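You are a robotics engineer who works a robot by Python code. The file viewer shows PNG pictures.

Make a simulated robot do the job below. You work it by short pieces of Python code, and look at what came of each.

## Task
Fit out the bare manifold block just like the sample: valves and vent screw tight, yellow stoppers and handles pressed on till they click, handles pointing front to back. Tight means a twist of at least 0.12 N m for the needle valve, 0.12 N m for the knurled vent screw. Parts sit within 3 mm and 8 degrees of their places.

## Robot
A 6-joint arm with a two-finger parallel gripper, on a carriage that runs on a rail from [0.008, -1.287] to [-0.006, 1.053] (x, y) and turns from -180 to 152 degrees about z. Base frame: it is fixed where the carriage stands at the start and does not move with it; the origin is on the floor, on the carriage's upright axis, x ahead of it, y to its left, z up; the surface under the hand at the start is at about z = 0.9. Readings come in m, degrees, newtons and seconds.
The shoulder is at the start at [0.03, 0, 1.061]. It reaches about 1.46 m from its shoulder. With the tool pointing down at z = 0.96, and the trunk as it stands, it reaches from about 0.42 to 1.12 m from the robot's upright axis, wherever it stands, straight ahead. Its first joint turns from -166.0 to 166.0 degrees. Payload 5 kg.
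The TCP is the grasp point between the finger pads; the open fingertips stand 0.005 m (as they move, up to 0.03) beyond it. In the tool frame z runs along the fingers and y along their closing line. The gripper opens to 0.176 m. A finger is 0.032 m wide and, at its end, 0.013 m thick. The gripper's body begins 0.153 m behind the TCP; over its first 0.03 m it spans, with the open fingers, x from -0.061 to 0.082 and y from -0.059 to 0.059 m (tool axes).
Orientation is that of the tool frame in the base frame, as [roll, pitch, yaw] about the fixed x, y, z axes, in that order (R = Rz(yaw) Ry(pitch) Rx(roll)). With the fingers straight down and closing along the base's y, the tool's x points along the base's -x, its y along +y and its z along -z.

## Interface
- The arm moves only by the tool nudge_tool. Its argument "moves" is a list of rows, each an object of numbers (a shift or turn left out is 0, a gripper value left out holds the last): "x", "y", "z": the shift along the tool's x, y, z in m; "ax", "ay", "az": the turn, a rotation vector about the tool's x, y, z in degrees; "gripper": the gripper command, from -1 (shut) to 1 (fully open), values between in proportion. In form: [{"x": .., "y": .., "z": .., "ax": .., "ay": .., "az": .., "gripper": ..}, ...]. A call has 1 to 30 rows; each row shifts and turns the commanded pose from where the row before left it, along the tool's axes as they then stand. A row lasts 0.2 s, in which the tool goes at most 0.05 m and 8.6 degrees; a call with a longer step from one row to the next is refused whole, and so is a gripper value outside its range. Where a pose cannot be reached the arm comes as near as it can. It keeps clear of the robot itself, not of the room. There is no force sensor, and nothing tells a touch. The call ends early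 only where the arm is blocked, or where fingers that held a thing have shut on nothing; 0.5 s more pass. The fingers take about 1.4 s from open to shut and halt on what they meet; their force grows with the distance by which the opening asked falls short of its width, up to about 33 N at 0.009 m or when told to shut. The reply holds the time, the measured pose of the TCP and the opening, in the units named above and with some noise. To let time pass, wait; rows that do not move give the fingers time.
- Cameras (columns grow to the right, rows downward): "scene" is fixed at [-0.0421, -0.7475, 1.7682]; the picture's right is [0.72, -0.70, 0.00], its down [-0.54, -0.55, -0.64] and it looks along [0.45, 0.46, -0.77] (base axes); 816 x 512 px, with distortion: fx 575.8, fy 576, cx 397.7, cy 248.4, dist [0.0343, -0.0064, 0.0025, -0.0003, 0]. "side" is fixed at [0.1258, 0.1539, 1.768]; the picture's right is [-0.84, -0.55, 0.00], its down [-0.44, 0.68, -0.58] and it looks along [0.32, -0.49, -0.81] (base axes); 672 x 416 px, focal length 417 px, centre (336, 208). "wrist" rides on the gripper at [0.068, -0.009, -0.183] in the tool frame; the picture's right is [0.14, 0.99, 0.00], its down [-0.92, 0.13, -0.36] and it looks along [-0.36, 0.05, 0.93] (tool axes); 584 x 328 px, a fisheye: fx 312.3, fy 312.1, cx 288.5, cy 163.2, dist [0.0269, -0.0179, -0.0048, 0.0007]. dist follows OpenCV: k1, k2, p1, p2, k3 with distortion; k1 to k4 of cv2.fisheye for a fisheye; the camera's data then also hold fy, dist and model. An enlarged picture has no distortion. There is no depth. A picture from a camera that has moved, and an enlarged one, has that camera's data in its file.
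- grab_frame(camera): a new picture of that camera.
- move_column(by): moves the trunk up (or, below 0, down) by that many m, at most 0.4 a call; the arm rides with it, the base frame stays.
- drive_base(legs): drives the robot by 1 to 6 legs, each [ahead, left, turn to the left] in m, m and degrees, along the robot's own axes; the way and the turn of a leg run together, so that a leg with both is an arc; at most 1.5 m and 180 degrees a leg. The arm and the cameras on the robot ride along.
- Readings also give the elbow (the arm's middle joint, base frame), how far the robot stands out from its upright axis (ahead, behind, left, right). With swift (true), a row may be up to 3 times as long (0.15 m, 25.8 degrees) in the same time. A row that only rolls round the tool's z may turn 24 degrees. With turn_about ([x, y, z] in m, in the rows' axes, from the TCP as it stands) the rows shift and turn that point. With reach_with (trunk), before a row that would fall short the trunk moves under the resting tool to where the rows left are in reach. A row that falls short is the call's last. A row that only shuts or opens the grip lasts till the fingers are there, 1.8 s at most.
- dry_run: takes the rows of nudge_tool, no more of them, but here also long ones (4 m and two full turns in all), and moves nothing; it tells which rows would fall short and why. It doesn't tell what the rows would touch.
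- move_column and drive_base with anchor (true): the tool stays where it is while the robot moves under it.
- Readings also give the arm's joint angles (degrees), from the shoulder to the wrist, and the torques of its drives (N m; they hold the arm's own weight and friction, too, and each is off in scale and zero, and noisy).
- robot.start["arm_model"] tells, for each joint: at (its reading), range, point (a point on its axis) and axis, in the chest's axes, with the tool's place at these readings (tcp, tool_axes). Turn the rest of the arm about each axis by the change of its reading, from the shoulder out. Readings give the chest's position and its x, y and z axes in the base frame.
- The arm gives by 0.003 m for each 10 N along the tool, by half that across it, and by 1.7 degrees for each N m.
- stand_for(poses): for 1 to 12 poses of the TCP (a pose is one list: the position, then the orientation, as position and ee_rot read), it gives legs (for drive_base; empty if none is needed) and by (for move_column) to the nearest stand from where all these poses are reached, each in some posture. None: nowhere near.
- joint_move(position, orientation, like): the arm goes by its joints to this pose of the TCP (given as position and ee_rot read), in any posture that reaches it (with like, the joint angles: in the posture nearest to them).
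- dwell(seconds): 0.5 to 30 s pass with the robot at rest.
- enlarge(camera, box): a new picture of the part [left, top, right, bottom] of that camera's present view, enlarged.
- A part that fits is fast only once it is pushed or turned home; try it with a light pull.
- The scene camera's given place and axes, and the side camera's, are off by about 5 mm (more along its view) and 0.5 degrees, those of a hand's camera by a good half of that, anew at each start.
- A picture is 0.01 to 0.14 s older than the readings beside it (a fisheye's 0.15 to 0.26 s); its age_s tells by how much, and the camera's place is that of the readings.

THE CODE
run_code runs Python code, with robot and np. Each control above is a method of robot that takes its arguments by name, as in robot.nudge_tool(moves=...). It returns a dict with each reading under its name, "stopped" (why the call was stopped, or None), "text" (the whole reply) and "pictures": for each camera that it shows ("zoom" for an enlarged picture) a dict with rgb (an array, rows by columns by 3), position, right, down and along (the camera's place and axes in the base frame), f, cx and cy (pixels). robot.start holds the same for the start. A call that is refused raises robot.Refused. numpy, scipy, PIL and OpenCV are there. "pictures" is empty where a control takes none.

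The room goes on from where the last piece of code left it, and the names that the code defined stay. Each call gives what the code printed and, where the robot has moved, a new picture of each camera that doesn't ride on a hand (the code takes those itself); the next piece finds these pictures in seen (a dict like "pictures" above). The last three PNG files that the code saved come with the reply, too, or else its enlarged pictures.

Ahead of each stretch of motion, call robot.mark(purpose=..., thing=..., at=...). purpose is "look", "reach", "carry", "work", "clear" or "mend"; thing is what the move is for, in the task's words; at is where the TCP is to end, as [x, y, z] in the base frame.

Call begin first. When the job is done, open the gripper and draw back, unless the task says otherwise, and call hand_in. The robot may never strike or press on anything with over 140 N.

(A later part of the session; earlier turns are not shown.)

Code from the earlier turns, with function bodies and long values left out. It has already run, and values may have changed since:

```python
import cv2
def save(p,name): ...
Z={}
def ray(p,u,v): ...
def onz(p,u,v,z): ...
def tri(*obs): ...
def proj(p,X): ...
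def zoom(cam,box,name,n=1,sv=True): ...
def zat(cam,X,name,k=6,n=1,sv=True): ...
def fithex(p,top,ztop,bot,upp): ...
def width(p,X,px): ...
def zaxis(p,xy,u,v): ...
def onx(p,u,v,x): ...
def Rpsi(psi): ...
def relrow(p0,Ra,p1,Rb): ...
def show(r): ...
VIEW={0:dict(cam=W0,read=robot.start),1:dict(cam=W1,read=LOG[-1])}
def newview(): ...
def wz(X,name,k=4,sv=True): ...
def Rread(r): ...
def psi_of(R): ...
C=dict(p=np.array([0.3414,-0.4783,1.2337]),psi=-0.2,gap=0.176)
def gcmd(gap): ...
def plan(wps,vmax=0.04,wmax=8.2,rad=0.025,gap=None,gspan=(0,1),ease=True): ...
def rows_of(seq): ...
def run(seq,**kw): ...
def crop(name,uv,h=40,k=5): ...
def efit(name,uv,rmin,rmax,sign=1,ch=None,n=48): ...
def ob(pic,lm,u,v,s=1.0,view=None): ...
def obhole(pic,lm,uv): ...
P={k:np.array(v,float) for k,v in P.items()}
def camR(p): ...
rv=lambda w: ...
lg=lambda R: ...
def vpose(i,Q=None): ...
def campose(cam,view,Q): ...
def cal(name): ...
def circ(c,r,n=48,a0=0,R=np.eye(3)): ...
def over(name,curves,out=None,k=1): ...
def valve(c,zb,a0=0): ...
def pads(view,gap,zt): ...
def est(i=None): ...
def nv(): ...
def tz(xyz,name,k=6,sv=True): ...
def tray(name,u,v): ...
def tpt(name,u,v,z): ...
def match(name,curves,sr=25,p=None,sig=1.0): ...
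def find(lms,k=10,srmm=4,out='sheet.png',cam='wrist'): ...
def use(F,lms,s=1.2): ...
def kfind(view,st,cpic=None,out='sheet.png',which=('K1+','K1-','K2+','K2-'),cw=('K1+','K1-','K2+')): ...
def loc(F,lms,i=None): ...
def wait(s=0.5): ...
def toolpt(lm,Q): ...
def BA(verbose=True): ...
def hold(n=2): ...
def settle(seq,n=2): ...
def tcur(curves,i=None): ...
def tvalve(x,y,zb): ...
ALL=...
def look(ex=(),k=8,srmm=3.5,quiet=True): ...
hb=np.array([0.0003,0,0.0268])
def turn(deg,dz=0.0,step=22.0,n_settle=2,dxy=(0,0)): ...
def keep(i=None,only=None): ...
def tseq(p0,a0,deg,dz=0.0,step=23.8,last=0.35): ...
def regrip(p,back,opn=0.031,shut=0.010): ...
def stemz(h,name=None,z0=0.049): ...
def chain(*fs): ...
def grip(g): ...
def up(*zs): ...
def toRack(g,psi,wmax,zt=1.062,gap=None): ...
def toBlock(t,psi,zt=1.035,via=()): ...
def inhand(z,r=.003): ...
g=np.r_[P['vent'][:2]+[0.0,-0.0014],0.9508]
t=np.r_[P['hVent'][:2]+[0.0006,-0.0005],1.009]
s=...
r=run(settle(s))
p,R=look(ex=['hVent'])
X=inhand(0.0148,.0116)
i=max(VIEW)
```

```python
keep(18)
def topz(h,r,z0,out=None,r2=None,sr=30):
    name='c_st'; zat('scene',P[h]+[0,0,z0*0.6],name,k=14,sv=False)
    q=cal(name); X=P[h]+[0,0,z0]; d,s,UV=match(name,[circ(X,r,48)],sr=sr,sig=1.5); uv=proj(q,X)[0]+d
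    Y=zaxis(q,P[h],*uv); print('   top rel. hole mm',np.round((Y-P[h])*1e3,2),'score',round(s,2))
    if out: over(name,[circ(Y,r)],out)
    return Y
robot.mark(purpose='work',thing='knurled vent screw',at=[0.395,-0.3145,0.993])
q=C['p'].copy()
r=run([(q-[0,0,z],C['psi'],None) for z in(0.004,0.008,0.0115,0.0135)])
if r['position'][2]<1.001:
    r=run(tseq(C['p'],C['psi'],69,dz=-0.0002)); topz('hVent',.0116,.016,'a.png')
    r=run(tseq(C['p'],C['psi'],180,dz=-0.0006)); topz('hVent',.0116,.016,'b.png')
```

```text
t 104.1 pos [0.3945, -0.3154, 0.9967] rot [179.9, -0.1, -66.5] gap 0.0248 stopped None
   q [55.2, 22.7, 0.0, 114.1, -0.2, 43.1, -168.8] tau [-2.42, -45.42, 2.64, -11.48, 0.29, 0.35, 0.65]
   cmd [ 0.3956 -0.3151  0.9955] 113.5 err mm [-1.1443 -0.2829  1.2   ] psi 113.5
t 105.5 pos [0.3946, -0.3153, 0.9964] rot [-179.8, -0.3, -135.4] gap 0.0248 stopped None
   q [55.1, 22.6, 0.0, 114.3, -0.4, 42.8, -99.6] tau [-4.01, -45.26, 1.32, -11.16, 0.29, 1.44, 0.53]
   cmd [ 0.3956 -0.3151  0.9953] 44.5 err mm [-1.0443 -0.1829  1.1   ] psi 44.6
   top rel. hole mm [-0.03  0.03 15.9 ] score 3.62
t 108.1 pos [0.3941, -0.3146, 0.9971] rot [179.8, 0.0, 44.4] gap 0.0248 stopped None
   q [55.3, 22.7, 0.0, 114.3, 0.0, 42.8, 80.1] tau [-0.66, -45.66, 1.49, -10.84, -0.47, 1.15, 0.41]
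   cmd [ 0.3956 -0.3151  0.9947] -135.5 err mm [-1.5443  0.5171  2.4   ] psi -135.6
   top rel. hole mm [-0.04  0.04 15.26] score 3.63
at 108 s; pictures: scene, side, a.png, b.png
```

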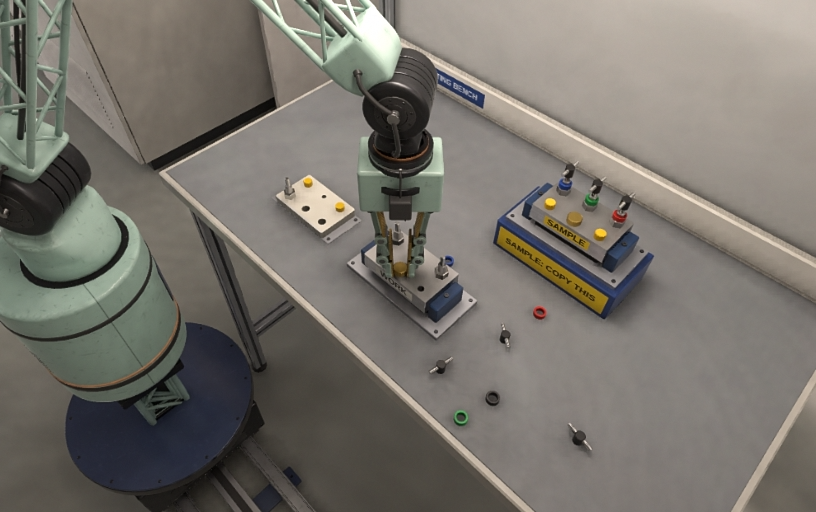

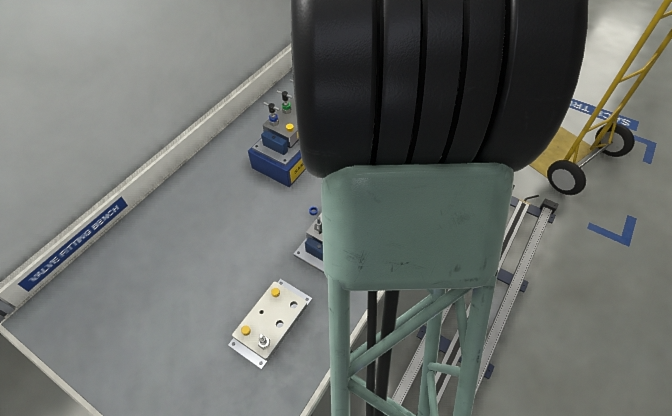

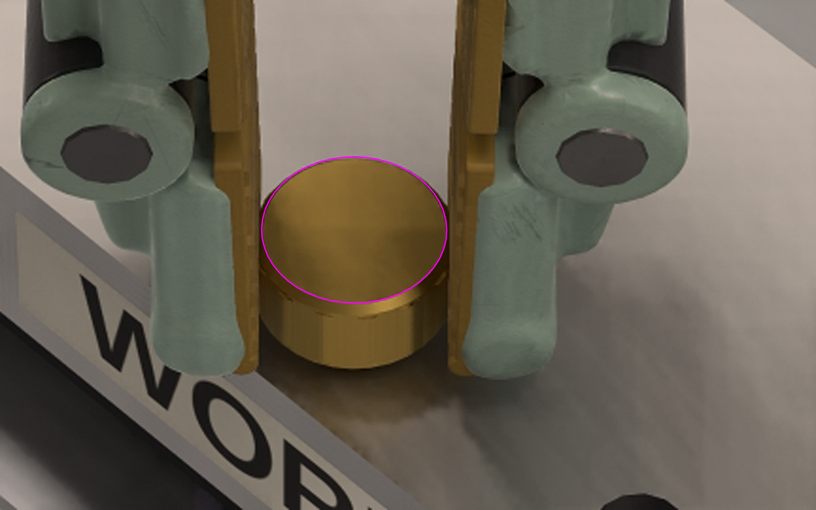

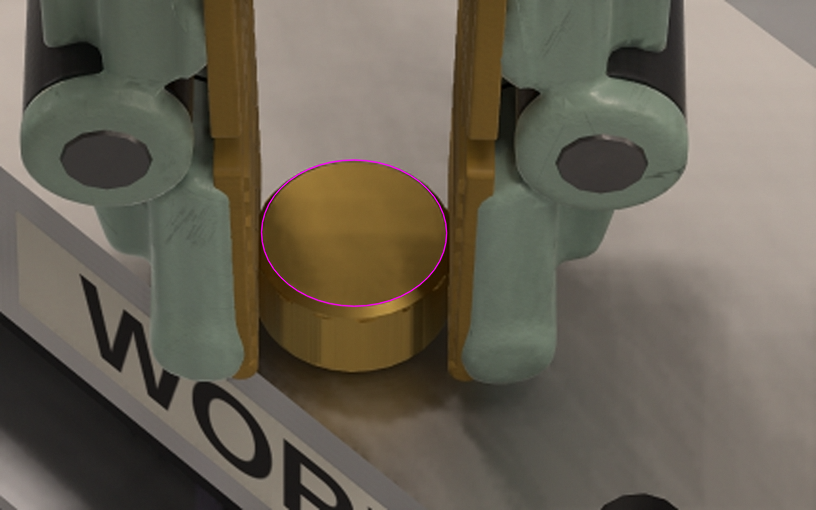

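```python
r=run(chain(lambda:tseq(C['p'],C['psi'],87,dz=-0.0002),lambda:regrip(C['p']+[0,0,0.0004],336,opn=0.033,shut=0.015)))
r=run(tseq(C['p'],C['psi'],249,dz=-0.0009)); Y=topz('hVent',.0116,.014,'a.png')
if (Y-P['hVent'])[2]<0.01425:
    r=run(chain(lambda:tseq(C['p'],C['psi'],87,dz=-0.0003),lambda:regrip(C['p'].copy(),336,opn=0.033,shut=0.015)))
    r=run(tseq(C['p'],C['psi'],75,dz=-0.0003)); Y=topz('hVent',.0116,.014,'b.png')
```

```text
t 114.6 pos [0.3944, -0.3138, 0.9958] rot [179.9, -0.2, -66.4] gap 0.0248 stopped None
   q [55.1, 22.7, 0.0, 114.4, -0.3, 42.7, -168.8] tau [0.49, -46.44, 2.15, -14.7, -0.13, -0.13, 0.73]
   cmd [ 0.3956 -0.3151  0.9949] 113.5 err mm [-1.2443  1.3171  0.9   ] psi 113.6
t 117.9 pos [0.3944, -0.3155, 0.9954] rot [179.8, 0.3, 44.0] gap 0.0248 stopped None
   q [55.2, 22.8, 0.0, 114.4, -0.4, 42.6, 80.8] tau [-3.1, -45.2, 1.21, -11.12, 1.32, 1.06, 0.03]
   cmd [ 0.3956 -0.3151  0.994 ] -135.5 err mm [-1.2443 -0.3829  1.4   ] psi -136.0
   top rel. hole mm [-0.04  0.05 14.08] score 3.7
t 124.5 pos [0.3937, -0.314, 0.9944] rot [179.8, 0.0, -66.8] gap 0.0248 stopped None
   q [55.1, 22.9, 0.0, 114.3, -0.3, 42.9, -168.4] tau [-1.69, -50.11, 1.74, -15.02, 0.04, 0.06, 0.36]
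   cmd [ 0.3956 -0.3151  0.9937] 113.5 err mm [-1.9443  1.1171  0.7   ] psi 113.2
t 125.8 pos [0.3954, -0.3139, 0.9943] rot [179.9, 0.1, -141.7] gap 0.0248 stopped None
   q [55.3, 23.0, 0.0, 114.2, 0.2, 42.9, -94.0] tau [2.84, -49.32, 1.52, -13.0, -1.24, 1.11, 0.48]
   cmd [ 0.3956 -0.3151  0.9934] 38.5 err mm [-0.2443  1.2171  0.9   ] psi 38.3
   top rel. hole mm [-0.05  0.05 13.54] score 3.43
at 126 s; pictures: scene, side, a.png, b.png
```

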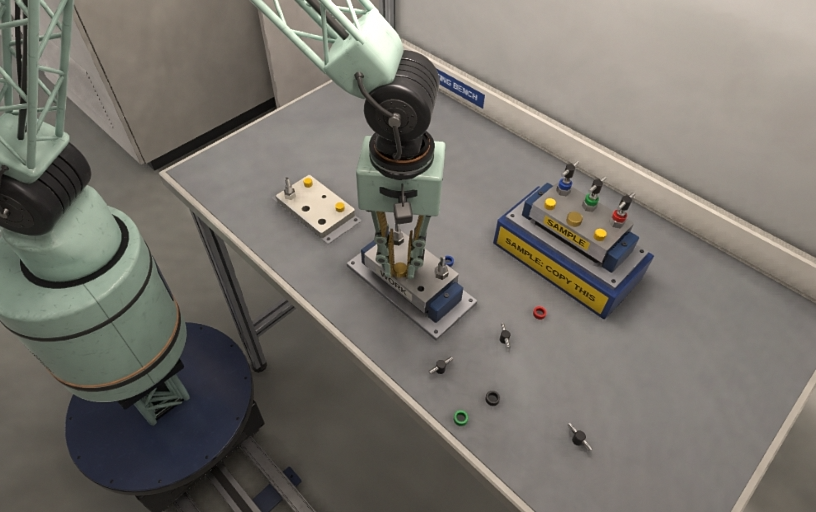

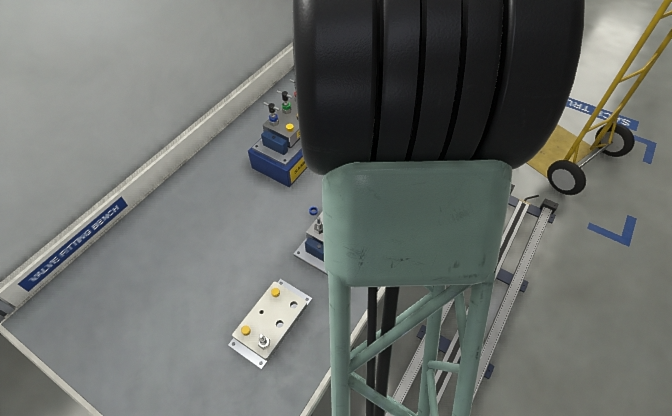

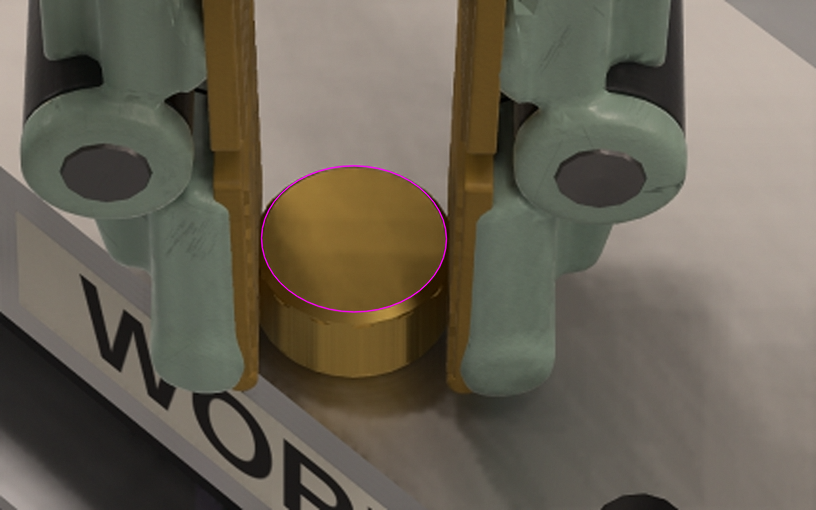

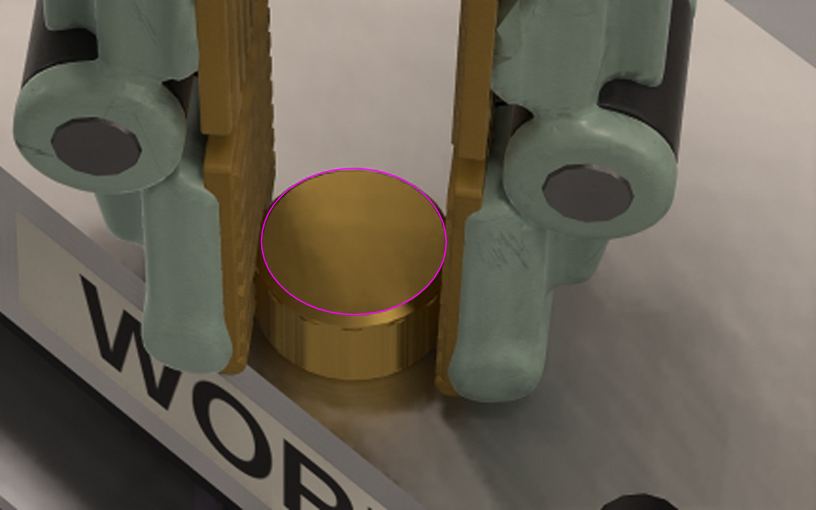

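```python
def lag(r): return (psi_of(Rread(r))-C['psi']+180)%360-180
r=run(tseq(C['p'],C['psi'],172,dz=-0.0005)); Y=topz('hVent',.0116,.013,'a.png'); print('lag',lag(r))
if lag(r)<0.2:
    r=run(tseq(C['p'],C['psi'],89,dz=-0.0002)); print('lag',lag(r))
i=nv(); tz([0,0,0.015],'h',k=8);
```

```text
t 128.4 pos [0.3942, -0.315, 0.9925] rot [179.8, 0.1, 46.1] gap 0.0248 stopped None
   q [55.3, 22.8, 0.0, 114.5, -0.1, 42.3, 78.6] tau [-5.36, -47.9, 1.5, -11.83, -0.19, 1.86, 0.86]
   cmd [ 0.3956 -0.3151  0.9929] -133.5 err mm [-1.4443  0.1171 -0.4   ] psi -133.9
   top rel. hole mm [-0.06  0.07 12.85] score 3.56
lag -0.4000000000000057
t 129.9 pos [0.3936, -0.3141, 0.993] rot [179.6, 0.1, -43.0] gap 0.0248 stopped None
   q [55.1, 23.0, 0.0, 114.3, -0.4, 42.8, 168.0] tau [-2.97, -48.17, 1.06, -13.99, 0.34, 0.47, 0.41]
   cmd [ 0.3956 -0.3151  0.9927] -222.5 err mm [-2.0443  1.0171  0.3   ] psi 137.0
lag -0.5
   view 19 cam-based tcp [ 0.3949 -0.3139  0.9927] minus cmd [-0.7  1.3  0. ] tilt deg [-0.33 -0.11] psi 136.97
at 130 s; pictures: scene, side, a.png, w19_h.png
```

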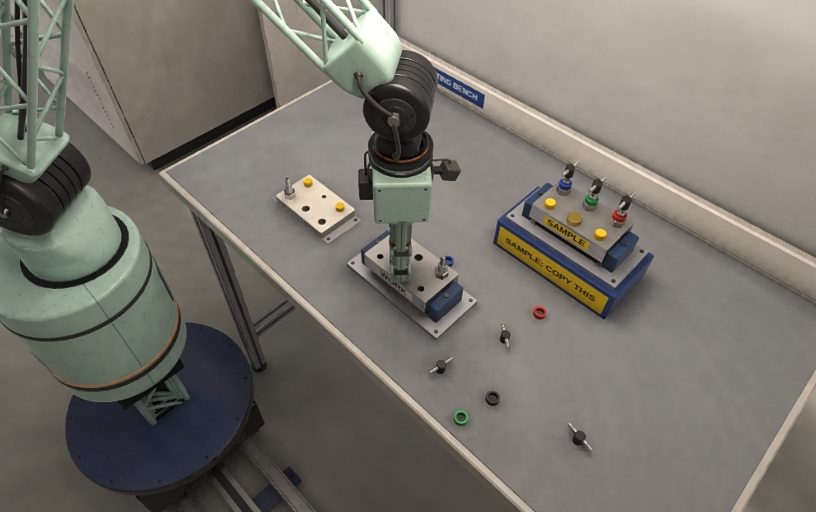

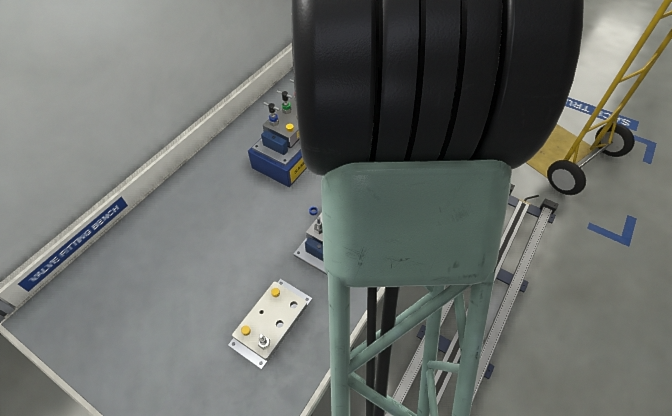

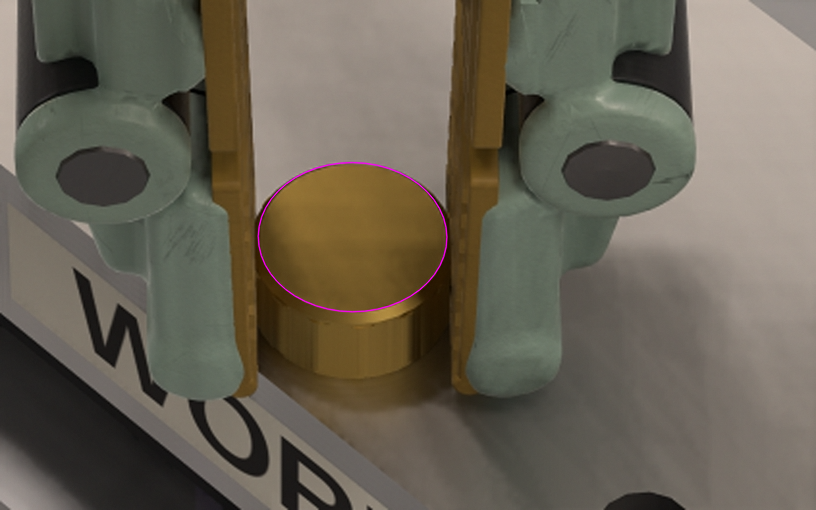

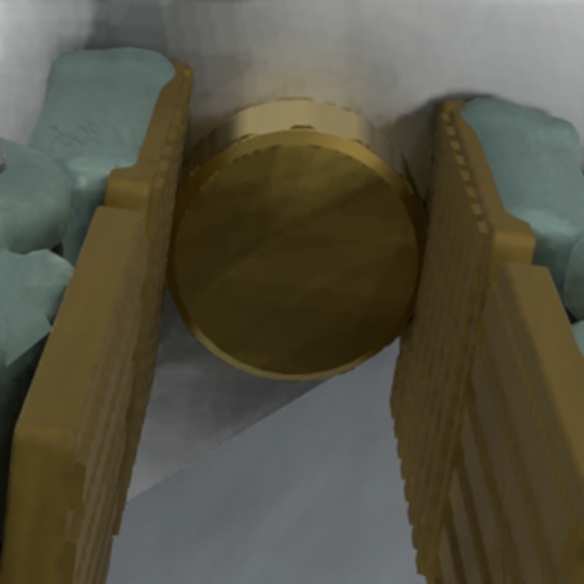

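```python
r=run(chain(lambda:regrip(C['p']+[0,0,0.0002],336,opn=0.033,shut=0.014),lambda:tseq(C['p'],C['psi'],66,dz=-0.0002),lambda:tseq(C['p'],C['psi'],18,step=6,last=1)))
print('lag',lag(r)); Y=topz('hVent',.0116,.013,'a.png')
i=nv(); tz([0,0,0.015],'h',k=8);
```

```text
t 137.4 pos [0.3946, -0.3151, 0.9936] rot [-180.0, -0.1, -150.8] gap 0.0244 stopped None
   q [55.2, 23.0, 0.0, 114.2, -0.1, 42.8, -84.7] tau [-0.92, -47.17, -0.09, -13.59, -0.37, 0.4, 0.77]
   cmd [ 0.3956 -0.3151  0.9927] 29.5 err mm [-1.0443  0.0171  0.9   ] psi 29.2
lag -0.30000000000001137
   top rel. hole mm [ 0.04 -0.04 12.3 ] score 3.18
   view 20 cam-based tcp [ 0.396  -0.3141  0.9935] minus cmd [0.4 1.  0.8] tilt deg [-0.13  0.07] psi 29.32
at 137 s; pictures: scene, side, a.png, w20_h.png
```

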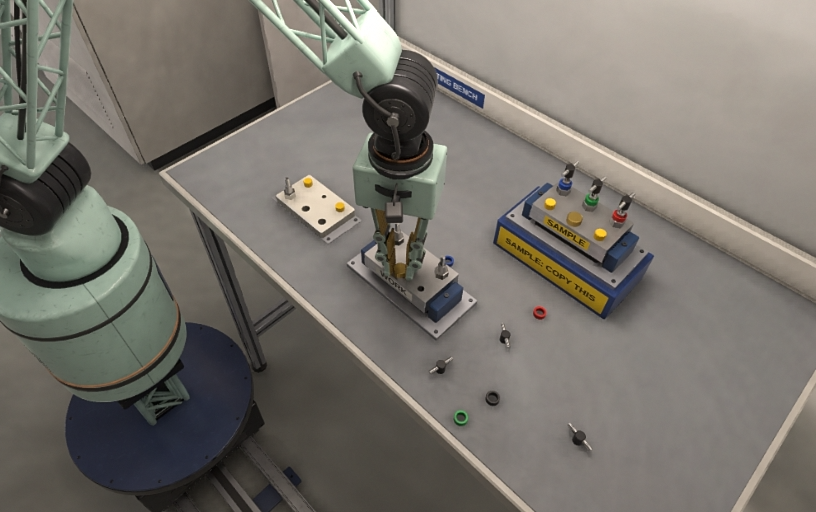

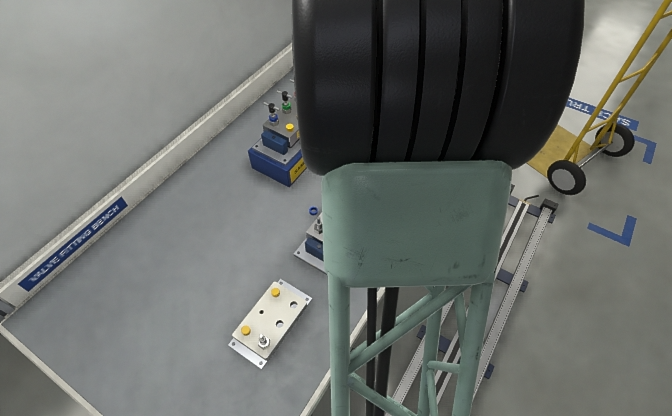

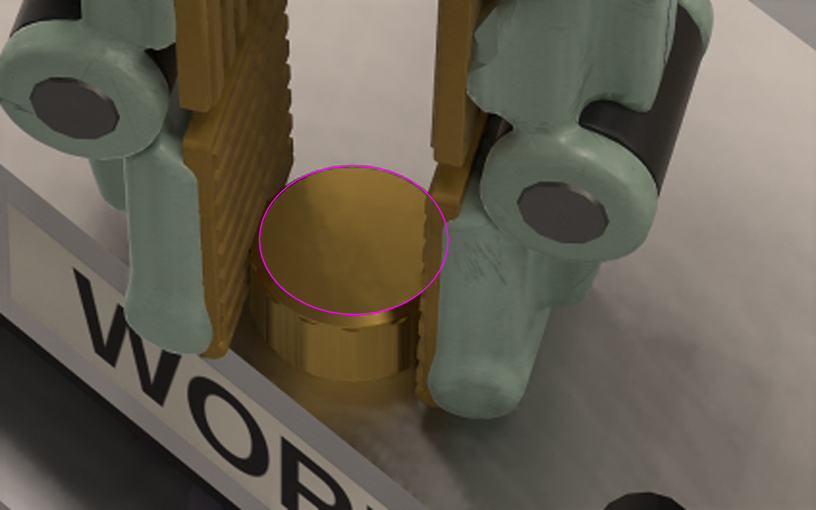

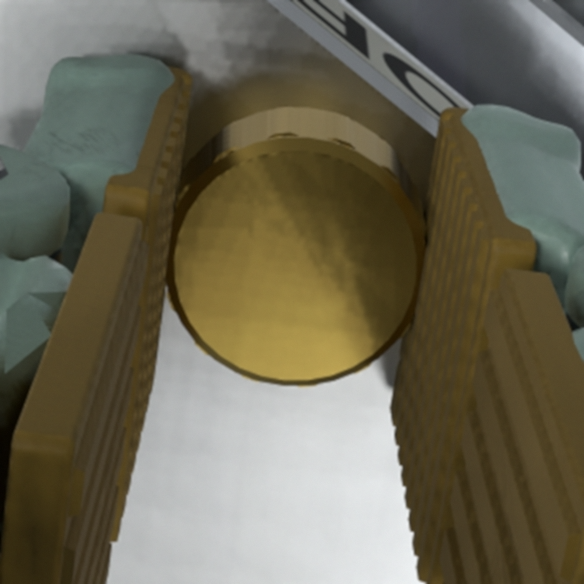

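```python
def unwrap(name,c,r,z0,z1,a0=150,a1=300):
    q=cal(name); a=np.radians(np.arange(a0,a1,0.2)); zz=np.linspace(z1,z0,90)
    X=np.stack([c[0]+r*np.cos(a)[None]+0*zz[:,None],c[1]+r*np.sin(a)[None]+0*zz[:,None],c[2]+zz[:,None]+0*a[None]],-1)
    uv=(proj(q,X.reshape(-1,3))-.5).reshape(*X.shape[:2],2).astype(np.float32)
    return np.clip(cv2.remap(q['rgb'],uv[...,0],uv[...,1],cv2.INTER_CUBIC)*1.8,0,255).astype(np.uint8)
U=[unwrap('c_st',P['hVent'],.0124,0,.013)]
for j in range(2):
    r=run(tseq(C['p'],C['psi'],7,step=3.5,last=1)); print('lag',lag(r)); topz('hVent',.0116,.013); U.append(unwrap('c_st',P['hVent'],.0124,0,.013))
    if lag(r)>0.3: break
save(np.vstack(U),'a.png')
```

```text
t 138.2 pos [0.3946, -0.3149, 0.9935] rot [-179.6, 0.0, -157.3] gap 0.0247 stopped None
   q [55.2, 22.8, 0.0, 114.6, 0.0, 42.2, -78.0] tau [-1.97, -48.02, 0.56, -12.05, 0.4, 1.75, 0.66]
   cmd [ 0.3956 -0.3151  0.9927] 22.5 err mm [-1.0443  0.2171  0.8   ] psi 22.7
lag 0.19999999999998863
   top rel. hole mm [ 0.07 -0.07 12.2 ] score 2.63
t 138.8 pos [0.3947, -0.315, 0.9935] rot [-179.7, -0.1, -164.5] gap 0.0247 stopped None
   q [55.2, 22.8, 0.0, 114.5, -0.2, 42.4, -70.8] tau [-0.23, -48.69, -0.99, -12.89, -0.02, 1.33, 0.59]
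   cmd [ 0.3956 -0.3151  0.9927] 15.5 err mm [-0.9443  0.1171  0.8   ] psi 15.5
lag 0.0
   top rel. hole mm [ 0.09 -0.09 12.17] score 2.25
at 139 s; pictures: scene, side, a.png
```

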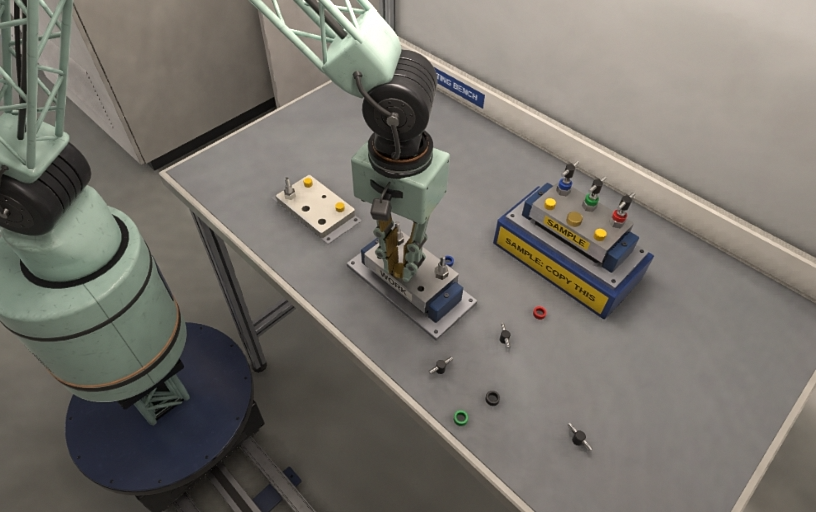

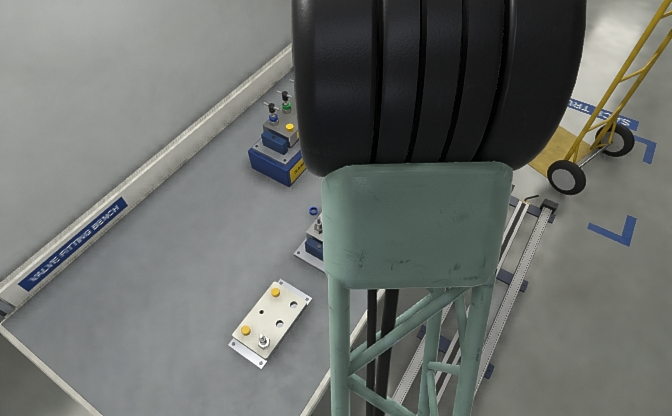

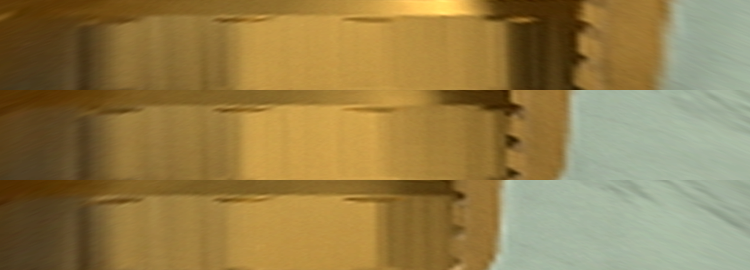

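```python
ALL.remove('hVent')
pa,Ra=look(); ia=max(VIEW)
robot.mark(purpose='clear',thing='knurled vent screw',at=[0.395,-0.3145,1.05])
r=run(settle(grip(0.032),1)); print('lag',lag(r))
pb,Rb=look()
```

```text
view 21 cam-based tcp [ 0.3947 -0.3134  0.9921] minus cmd [-1.   1.7 -0.6] tilt deg [-0.12 -0.23] psi 15.55
   LOC [ 0.3958 -0.3144  0.9935] minus cmd [0.2 0.7 0.8] tilt [-0.08 -0.33] psi 17.12 {'bR': 0.26, 'pFR': 0.48, 'rF': 0.07} dropped ['pBR', 'pFL', 'H2']
t 139.8 pos [0.3942, -0.3129, 0.9929] rot [-179.7, -0.1, -164.9] gap 0.0316 stopped None
   q [55.1, 22.8, 0.0, 114.6, -0.3, 42.3, -70.2] tau [-3.12, -46.99, 2.05, -14.73, -0.28, 0.12, 0.28]
   cmd [ 0.3956 -0.3151  0.9927] 15.5 err mm [-1.4443  2.2171  0.2   ] psi 15.1
lag -0.39999999999997726
   view 22 cam-based tcp [ 0.3934 -0.313   0.9929] minus cmd [-2.3  2.1  0.2] tilt deg [-0.04 -0.22] psi 15.01
   LOC [ 0.3944 -0.3137  0.9926] minus cmd [-1.2  1.4 -0.1] tilt [-0.04 -0.29] psi 15.03 {'bR': 0.1, 'pFR': 0.1, 'pFL': 0.1, 'rF': 0.07, 'H2': 0.03} dropped ['pBR']
at 140 s; pictures: scene, side, sheet.png
```

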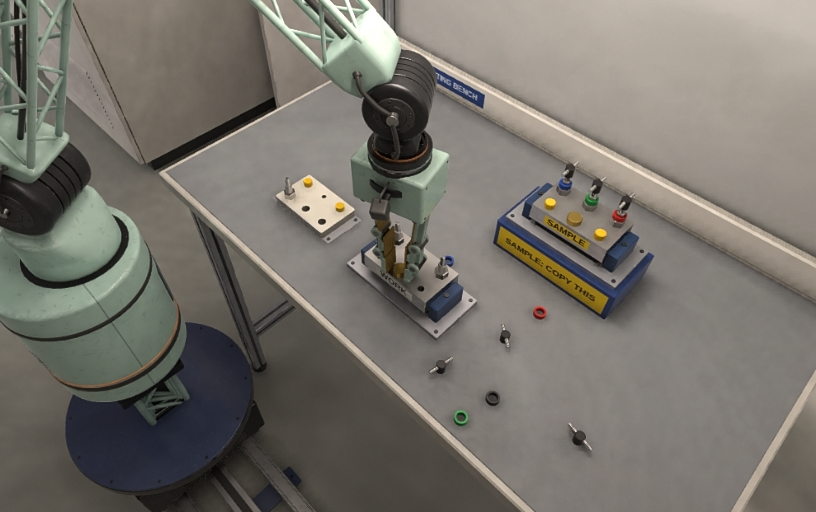

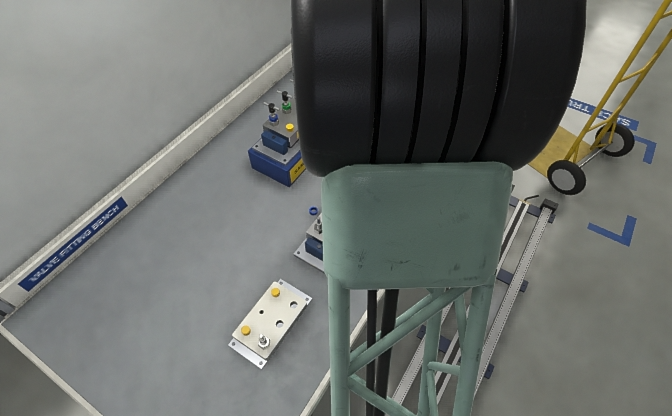

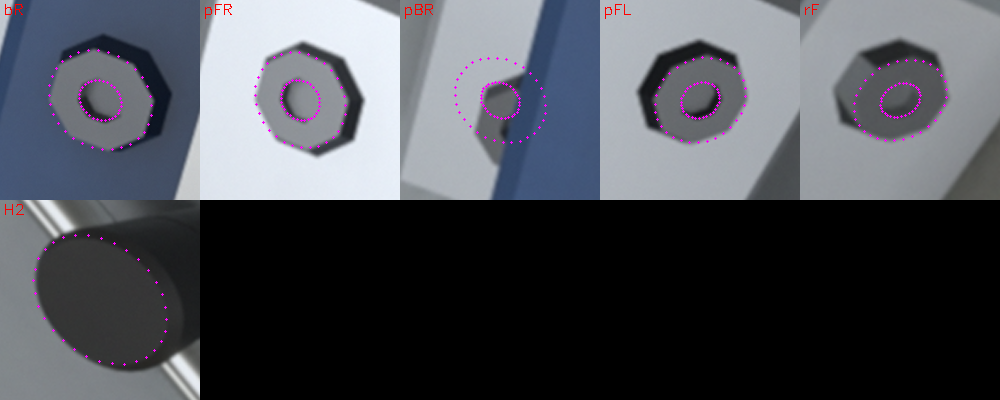

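```python
keep(22)
g=np.r_[P['v1'][:2]+[-0.0003,-0.0017],0.9540]
robot.mark(purpose='reach',thing='needle valve',at=g.tolist())
s=settle(toRack(g,120.4,8.4,zt=1.056)); print(len(s),robot.dry_run(moves=rows_of(s))['text'])
r=run(s)
p,R=look(); print('top in tool',R.T@(P['v1']-p))
X=inhand(-0.0203); i=max(VIEW); over('w%d_h'%i,tcur(tvalve(*hb)),'a.png'); topz('hVent',.0116,.013,'b.png');
```

```text
20 every row is in reach
t 144.0 pos [0.3977, 0.0056, 0.9531] rot [179.9, 0.0, -60.0] gap 0.0316 stopped None
   q [29.7, 11.7, 0.0, 141.8, -0.3, 26.6, -149.7] tau [-0.97, -30.84, 1.65, -10.36, -0.21, 0.13, 0.79]
   cmd [0.396  0.0039 0.954 ] 120.4 err mm [ 1.7471  1.7158 -0.9   ] psi 120.0
   view 23 cam-based tcp [0.3988 0.0063 0.9535] minus cmd [ 2.8  2.4 -0.5] tilt deg [-0.14 -0.12] psi 120.01
   LOC [0.3972 0.0067 0.9533] minus cmd [ 1.3  2.8 -0.7] tilt [-0.12 -0.09] psi 120.0 {'rF': 0.01} dropped []
top in tool [ 0.0005  0.0014 -0.0201]
   in hand [ -0.2    1.36 -20.3 ] score 3.67
   top rel. hole mm [-0.01  0.01 12.25] score 5.41
at 144 s; pictures: scene, side, sheet.png, a.png, b.png
```

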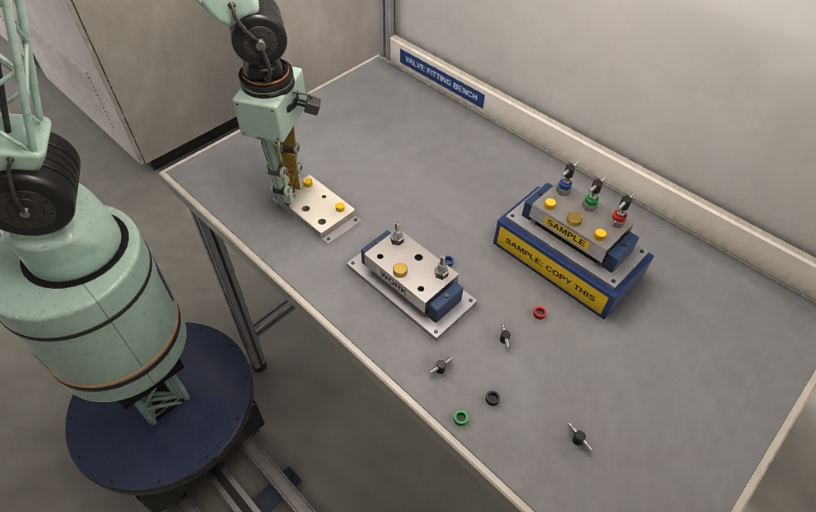

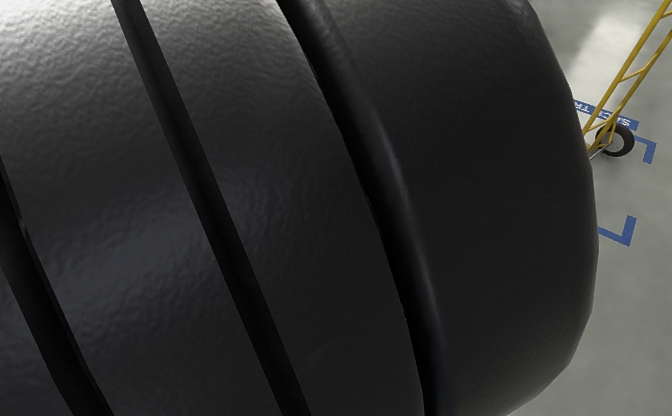

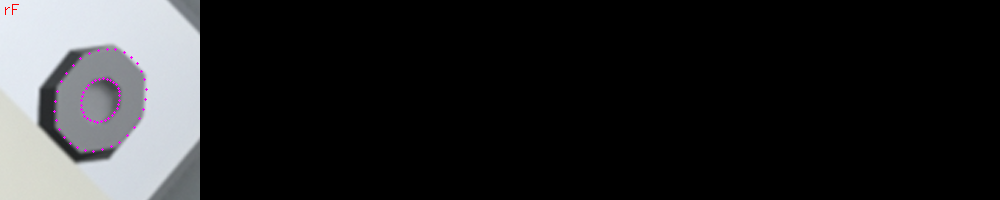

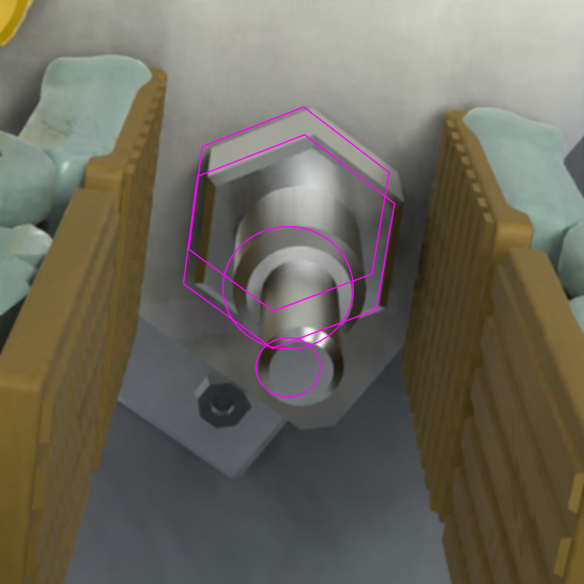

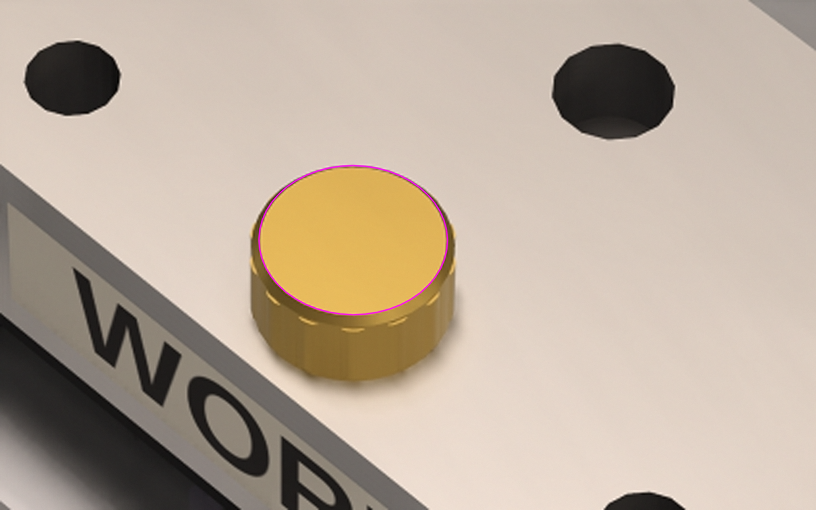

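```python
q=C['p']+Rpsi(C['psi'])@np.array([0,0.0012,0])
r=run([(q,C['psi'],None),(q,C['psi'],0.010)]); assert 0.020<r['finger_gap']<0.024
ALL.remove('v1')
t=np.r_[P['hV2'][:2]+[0.0006,-0.0005],1.0075]
robot.mark(purpose='carry',thing='needle valve',at=[float(t[0]),float(t[1]),1.0])
s=chain(lambda:up(0.004,0.012,0.026),lambda:plan([([*C['p'][:2],1.058],C['psi']),([t[0],t[1],1.08],116.6),([t[0],t[1],t[2]+.005],116.6)],vmax=0.035,rad=0.02),lambda:[(t,116.6,None)])
print(robot.dry_run(moves=rows_of(s))['text'])
r=run(settle(s))
p,R=look(ex=['hV2']); X=inhand(-0.0207); print('tip - hole',(p+R@(X+[0,0,.061])-P['hV2'])*1e3)
i=max(VIEW); over('w%d_h'%i,tcur(tvalve(*hb)),'a.png');
```

```text
t 144.8 pos [0.3956, 0.0049, 0.9515] rot [179.9, 0.0, -60.0] gap 0.0221 stopped None
   q [29.8, 11.8, 0.0, 141.9, -0.3, 26.4, -149.8] tau [-2.27, -32.17, 1.71, -9.91, 0.01, 0.3, 0.42]
   cmd [0.3949 0.0033 0.954 ] 120.4 err mm [ 0.6821  1.6231 -2.5   ] psi 120.0
every row is in reach
t 148.9 pos [0.4418, -0.3133, 1.0082] rot [179.9, 0.0, -63.8] gap 0.0221 stopped None
   q [51.9, 23.9, 0.0, 110.2, -0.1, 45.9, -168.4] tau [-0.59, -50.25, 2.21, -15.6, -0.4, 0.3, 0.39]
   cmd [ 0.4427 -0.3149  1.0075] 116.6 err mm [-0.8695  1.5799  0.7   ] psi 116.2
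   view 24 cam-based tcp [ 0.442  -0.3123  1.0073] minus cmd [-0.7  2.6 -0.2] tilt deg [-0.04 -0.07] psi 116.38
   LOC [ 0.4413 -0.3132  1.0076] minus cmd [-1.4  1.7  0.1] tilt [ 0.04 -0.03] psi 116.33 {'hS2': 0.02, 'bR': 0.1, 'pFR': 0.25, 'pBR': 0.24, 'blue': 0.21, 'H1': 0.25} dropped ['pFL']
   in hand [ -0.46   0.21 -20.7 ] score 4.64
tip - hole [-1.125   1.4571  1.4729]
at 149 s; pictures: scene, side, sheet.png, a.png
```

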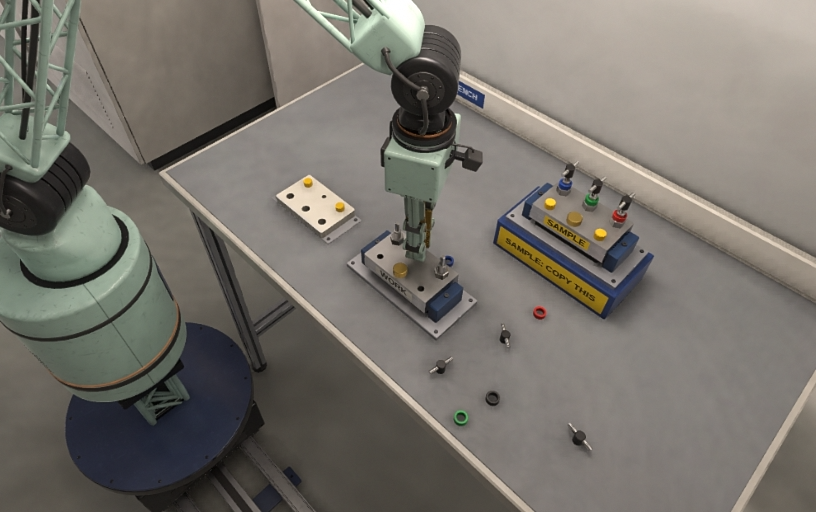

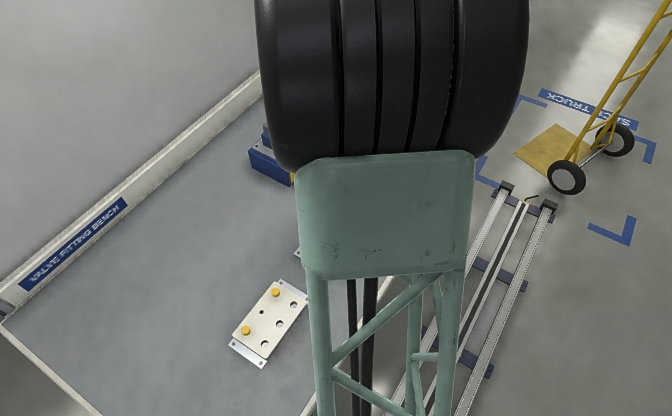

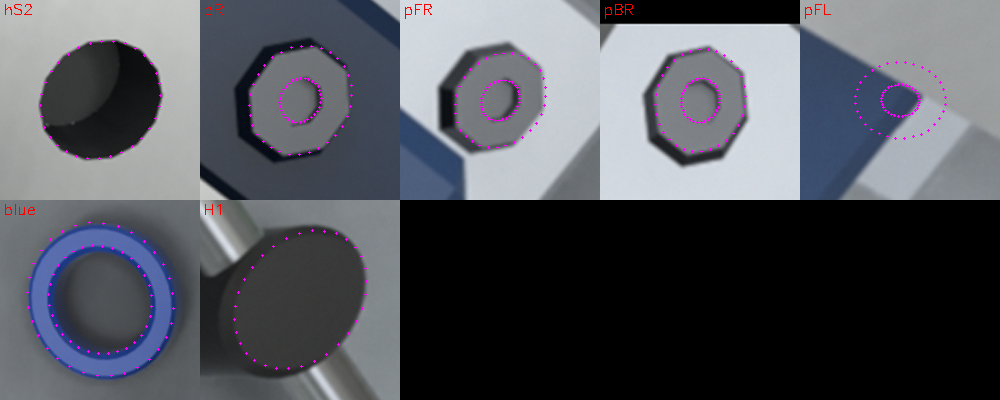

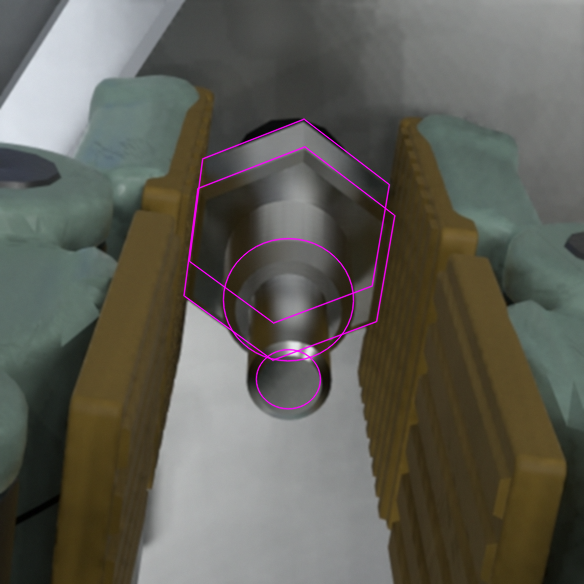

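```python
keep(24)
q=C['p']+[0.0009,-0.0012,0]
r=run([(q-[0,0,z],C['psi'],None) for z in(0.0003,0.0015,0.0045,0.0075,0.0098)]+[(q-[0,0,0.0098],C['psi'],None)])
p,R=look(ex=['hV2']); X=inhand(-0.0207); print('top - hole',(p+R@X-P['hV2'])*1e3)
if p[2]<1.0012:
    robot.mark(purpose='work',thing='needle valve',at=[0.442,-0.314,0.994])
    r=run(tseq(C['p'],C['psi'],250,dz=-0.001)); stemz('hV2',z0=.054); save(Z['c_st'],'a.png')
```

```text
t 150.2 pos [0.4416, -0.314, 0.9993] rot [179.7, 0.1, -63.6] gap 0.0221 stopped None
   q [51.9, 24.6, 0.0, 110.3, -0.2, 45.2, -168.4] tau [-2.49, -50.91, 0.06, -15.27, 0.35, -0.49, 0.31]
   cmd [ 0.4436 -0.3161  0.9977] 116.6 err mm [-1.9695  2.0799  1.6   ] psi 116.4
   view 25 cam-based tcp [ 0.4414 -0.3141  0.9999] minus cmd [-2.2  2.   2.2] tilt deg [-0.27 -0.15] psi 116.44
   LOC [ 0.442  -0.3145  0.9988] minus cmd [-1.5  1.6  1.1] tilt [-0.08  0.01] psi 116.4 {'hS2': 0.07, 'bR': 0.09, 'pFR': 0.13, 'pBR': 0.28, 'blue': 0.21, 'H1': 0.36} dropped ['pFL']
   in hand [ -0.68   0.23 -20.7 ] score 4.36
top - hole [-0.5081  0.3821 53.6305]
t 153.6 pos [0.4419, -0.3155, 0.9976] rot [-179.7, 0.2, 46.4] gap 0.0221 stopped None
   q [51.8, 24.7, 0.0, 110.3, -0.4, 45.2, 81.8] tau [-4.62, -47.81, 0.41, -15.8, 0.18, -0.96, 0.55]
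   cmd [ 0.4436 -0.3161  0.9967] -133.4 err mm [-1.6695  0.5799  0.9   ] psi -133.6
   stem top rel. hole mm [ 0.02 -0.02 53.58] px [367.8927  86.6949] score 3.6
at 154 s; pictures: scene, side, sheet.png, a.png
```

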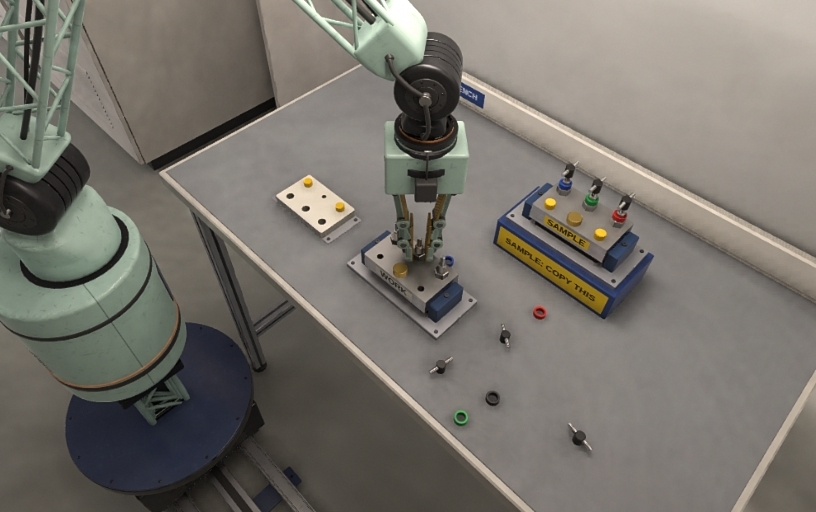

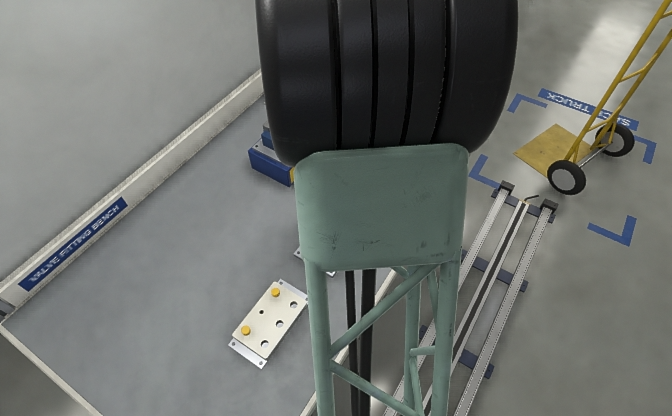

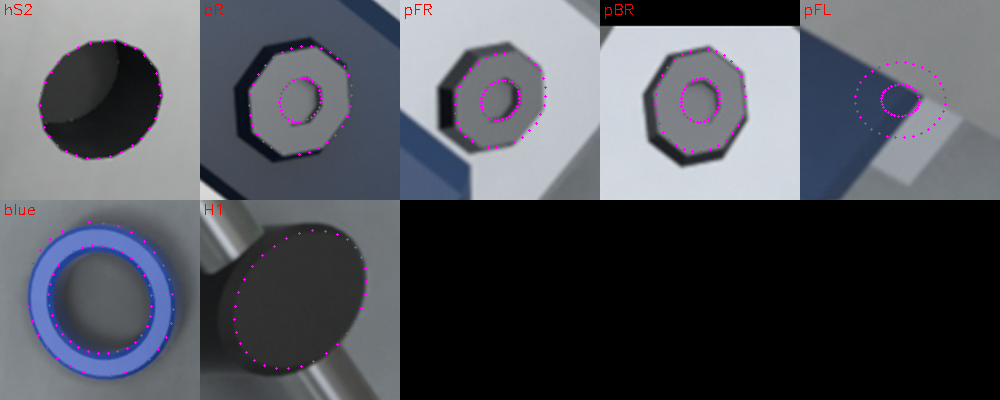

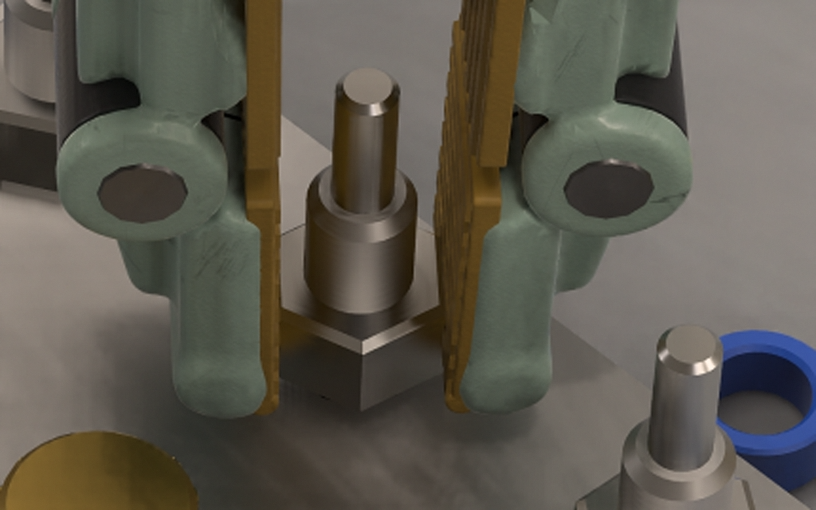

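```python
ALL.remove('hV2')
q=np.array([0.4432,-0.3156,0.9967])
s=tseq(C['p'],C['psi'],87); n=len(s); s=[(C['p']+(q-C['p'])*(j+1)/n,a,g) for j,(p_,a,g) in enumerate(s)]
try: r=run(s+[(q,s[-1][1],0.030)])
except robot.Refused as e:
    print(e); r=run(chain(lambda:tseq(C['p'],C['psi'],87),lambda:[(q,C['psi'],None),(q,C['psi'],0.030)]))
p,R=look(); e=(p+R@[0,0,.02]-P['hV2'])*1e3; print('tips - hole',e)
if np.hypot(*e[:2])<1.3:
    r=run(chain(lambda:tseq(C['p'],C['psi'],-300),lambda:grip(0.016),lambda:tseq(C['p'],C['psi'],213,dz=-0.0009))); stemz('hV2',z0=.052); save(Z['c_st'],'a.png')
```

```text
t 155.2 pos [0.4424, -0.3149, 0.9963] rot [179.9, 0.0, -41.0] gap 0.0299 stopped None
   q [51.9, 24.7, 0.0, 110.6, -0.1, 44.7, 168.9] tau [-2.33, -51.91, 2.82, -14.91, -0.1, 0.02, 0.64]
   cmd [ 0.4432 -0.3156  0.9967] -220.4 err mm [-0.8  0.7 -0.4] psi 139.0
   view 26 cam-based tcp [ 0.4415 -0.3139  0.9959] minus cmd [-1.7  1.7 -0.8] tilt deg [-0.12 -0.1 ] psi 139.01
   LOC [ 0.443  -0.314   0.9954] minus cmd [-0.2  1.6 -1.3] tilt [-0.01 -0.01] psi 139.31 {'bR': 0.07, 'pFR': 0.12, 'pBR': 0.22, 'rB': 0.15, 'blue': 0.06, 'H1': 0.22} dropped []
tips - hole [0.9576 0.3617 9.5328]
t 162.7 pos [0.4423, -0.3151, 0.9961] rot [-180.0, 0.3, 46.0] gap 0.0217 stopped None
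   q [51.8, 24.7, 0.0, 110.7, -0.5, 44.5, 82.3] tau [-2.85, -50.95, 1.3, -18.26, 1.37, -0.47, 0.05]
   cmd [ 0.4432 -0.3156  0.9958] -133.4 err mm [-0.9  0.5  0.3] psi -134.0
   stem top rel. hole mm [ 0.01 -0.01 52.38] px [367.4971  92.9776] score 3.48
at 163 s; pictures: scene, side, sheet.png, a.png
```

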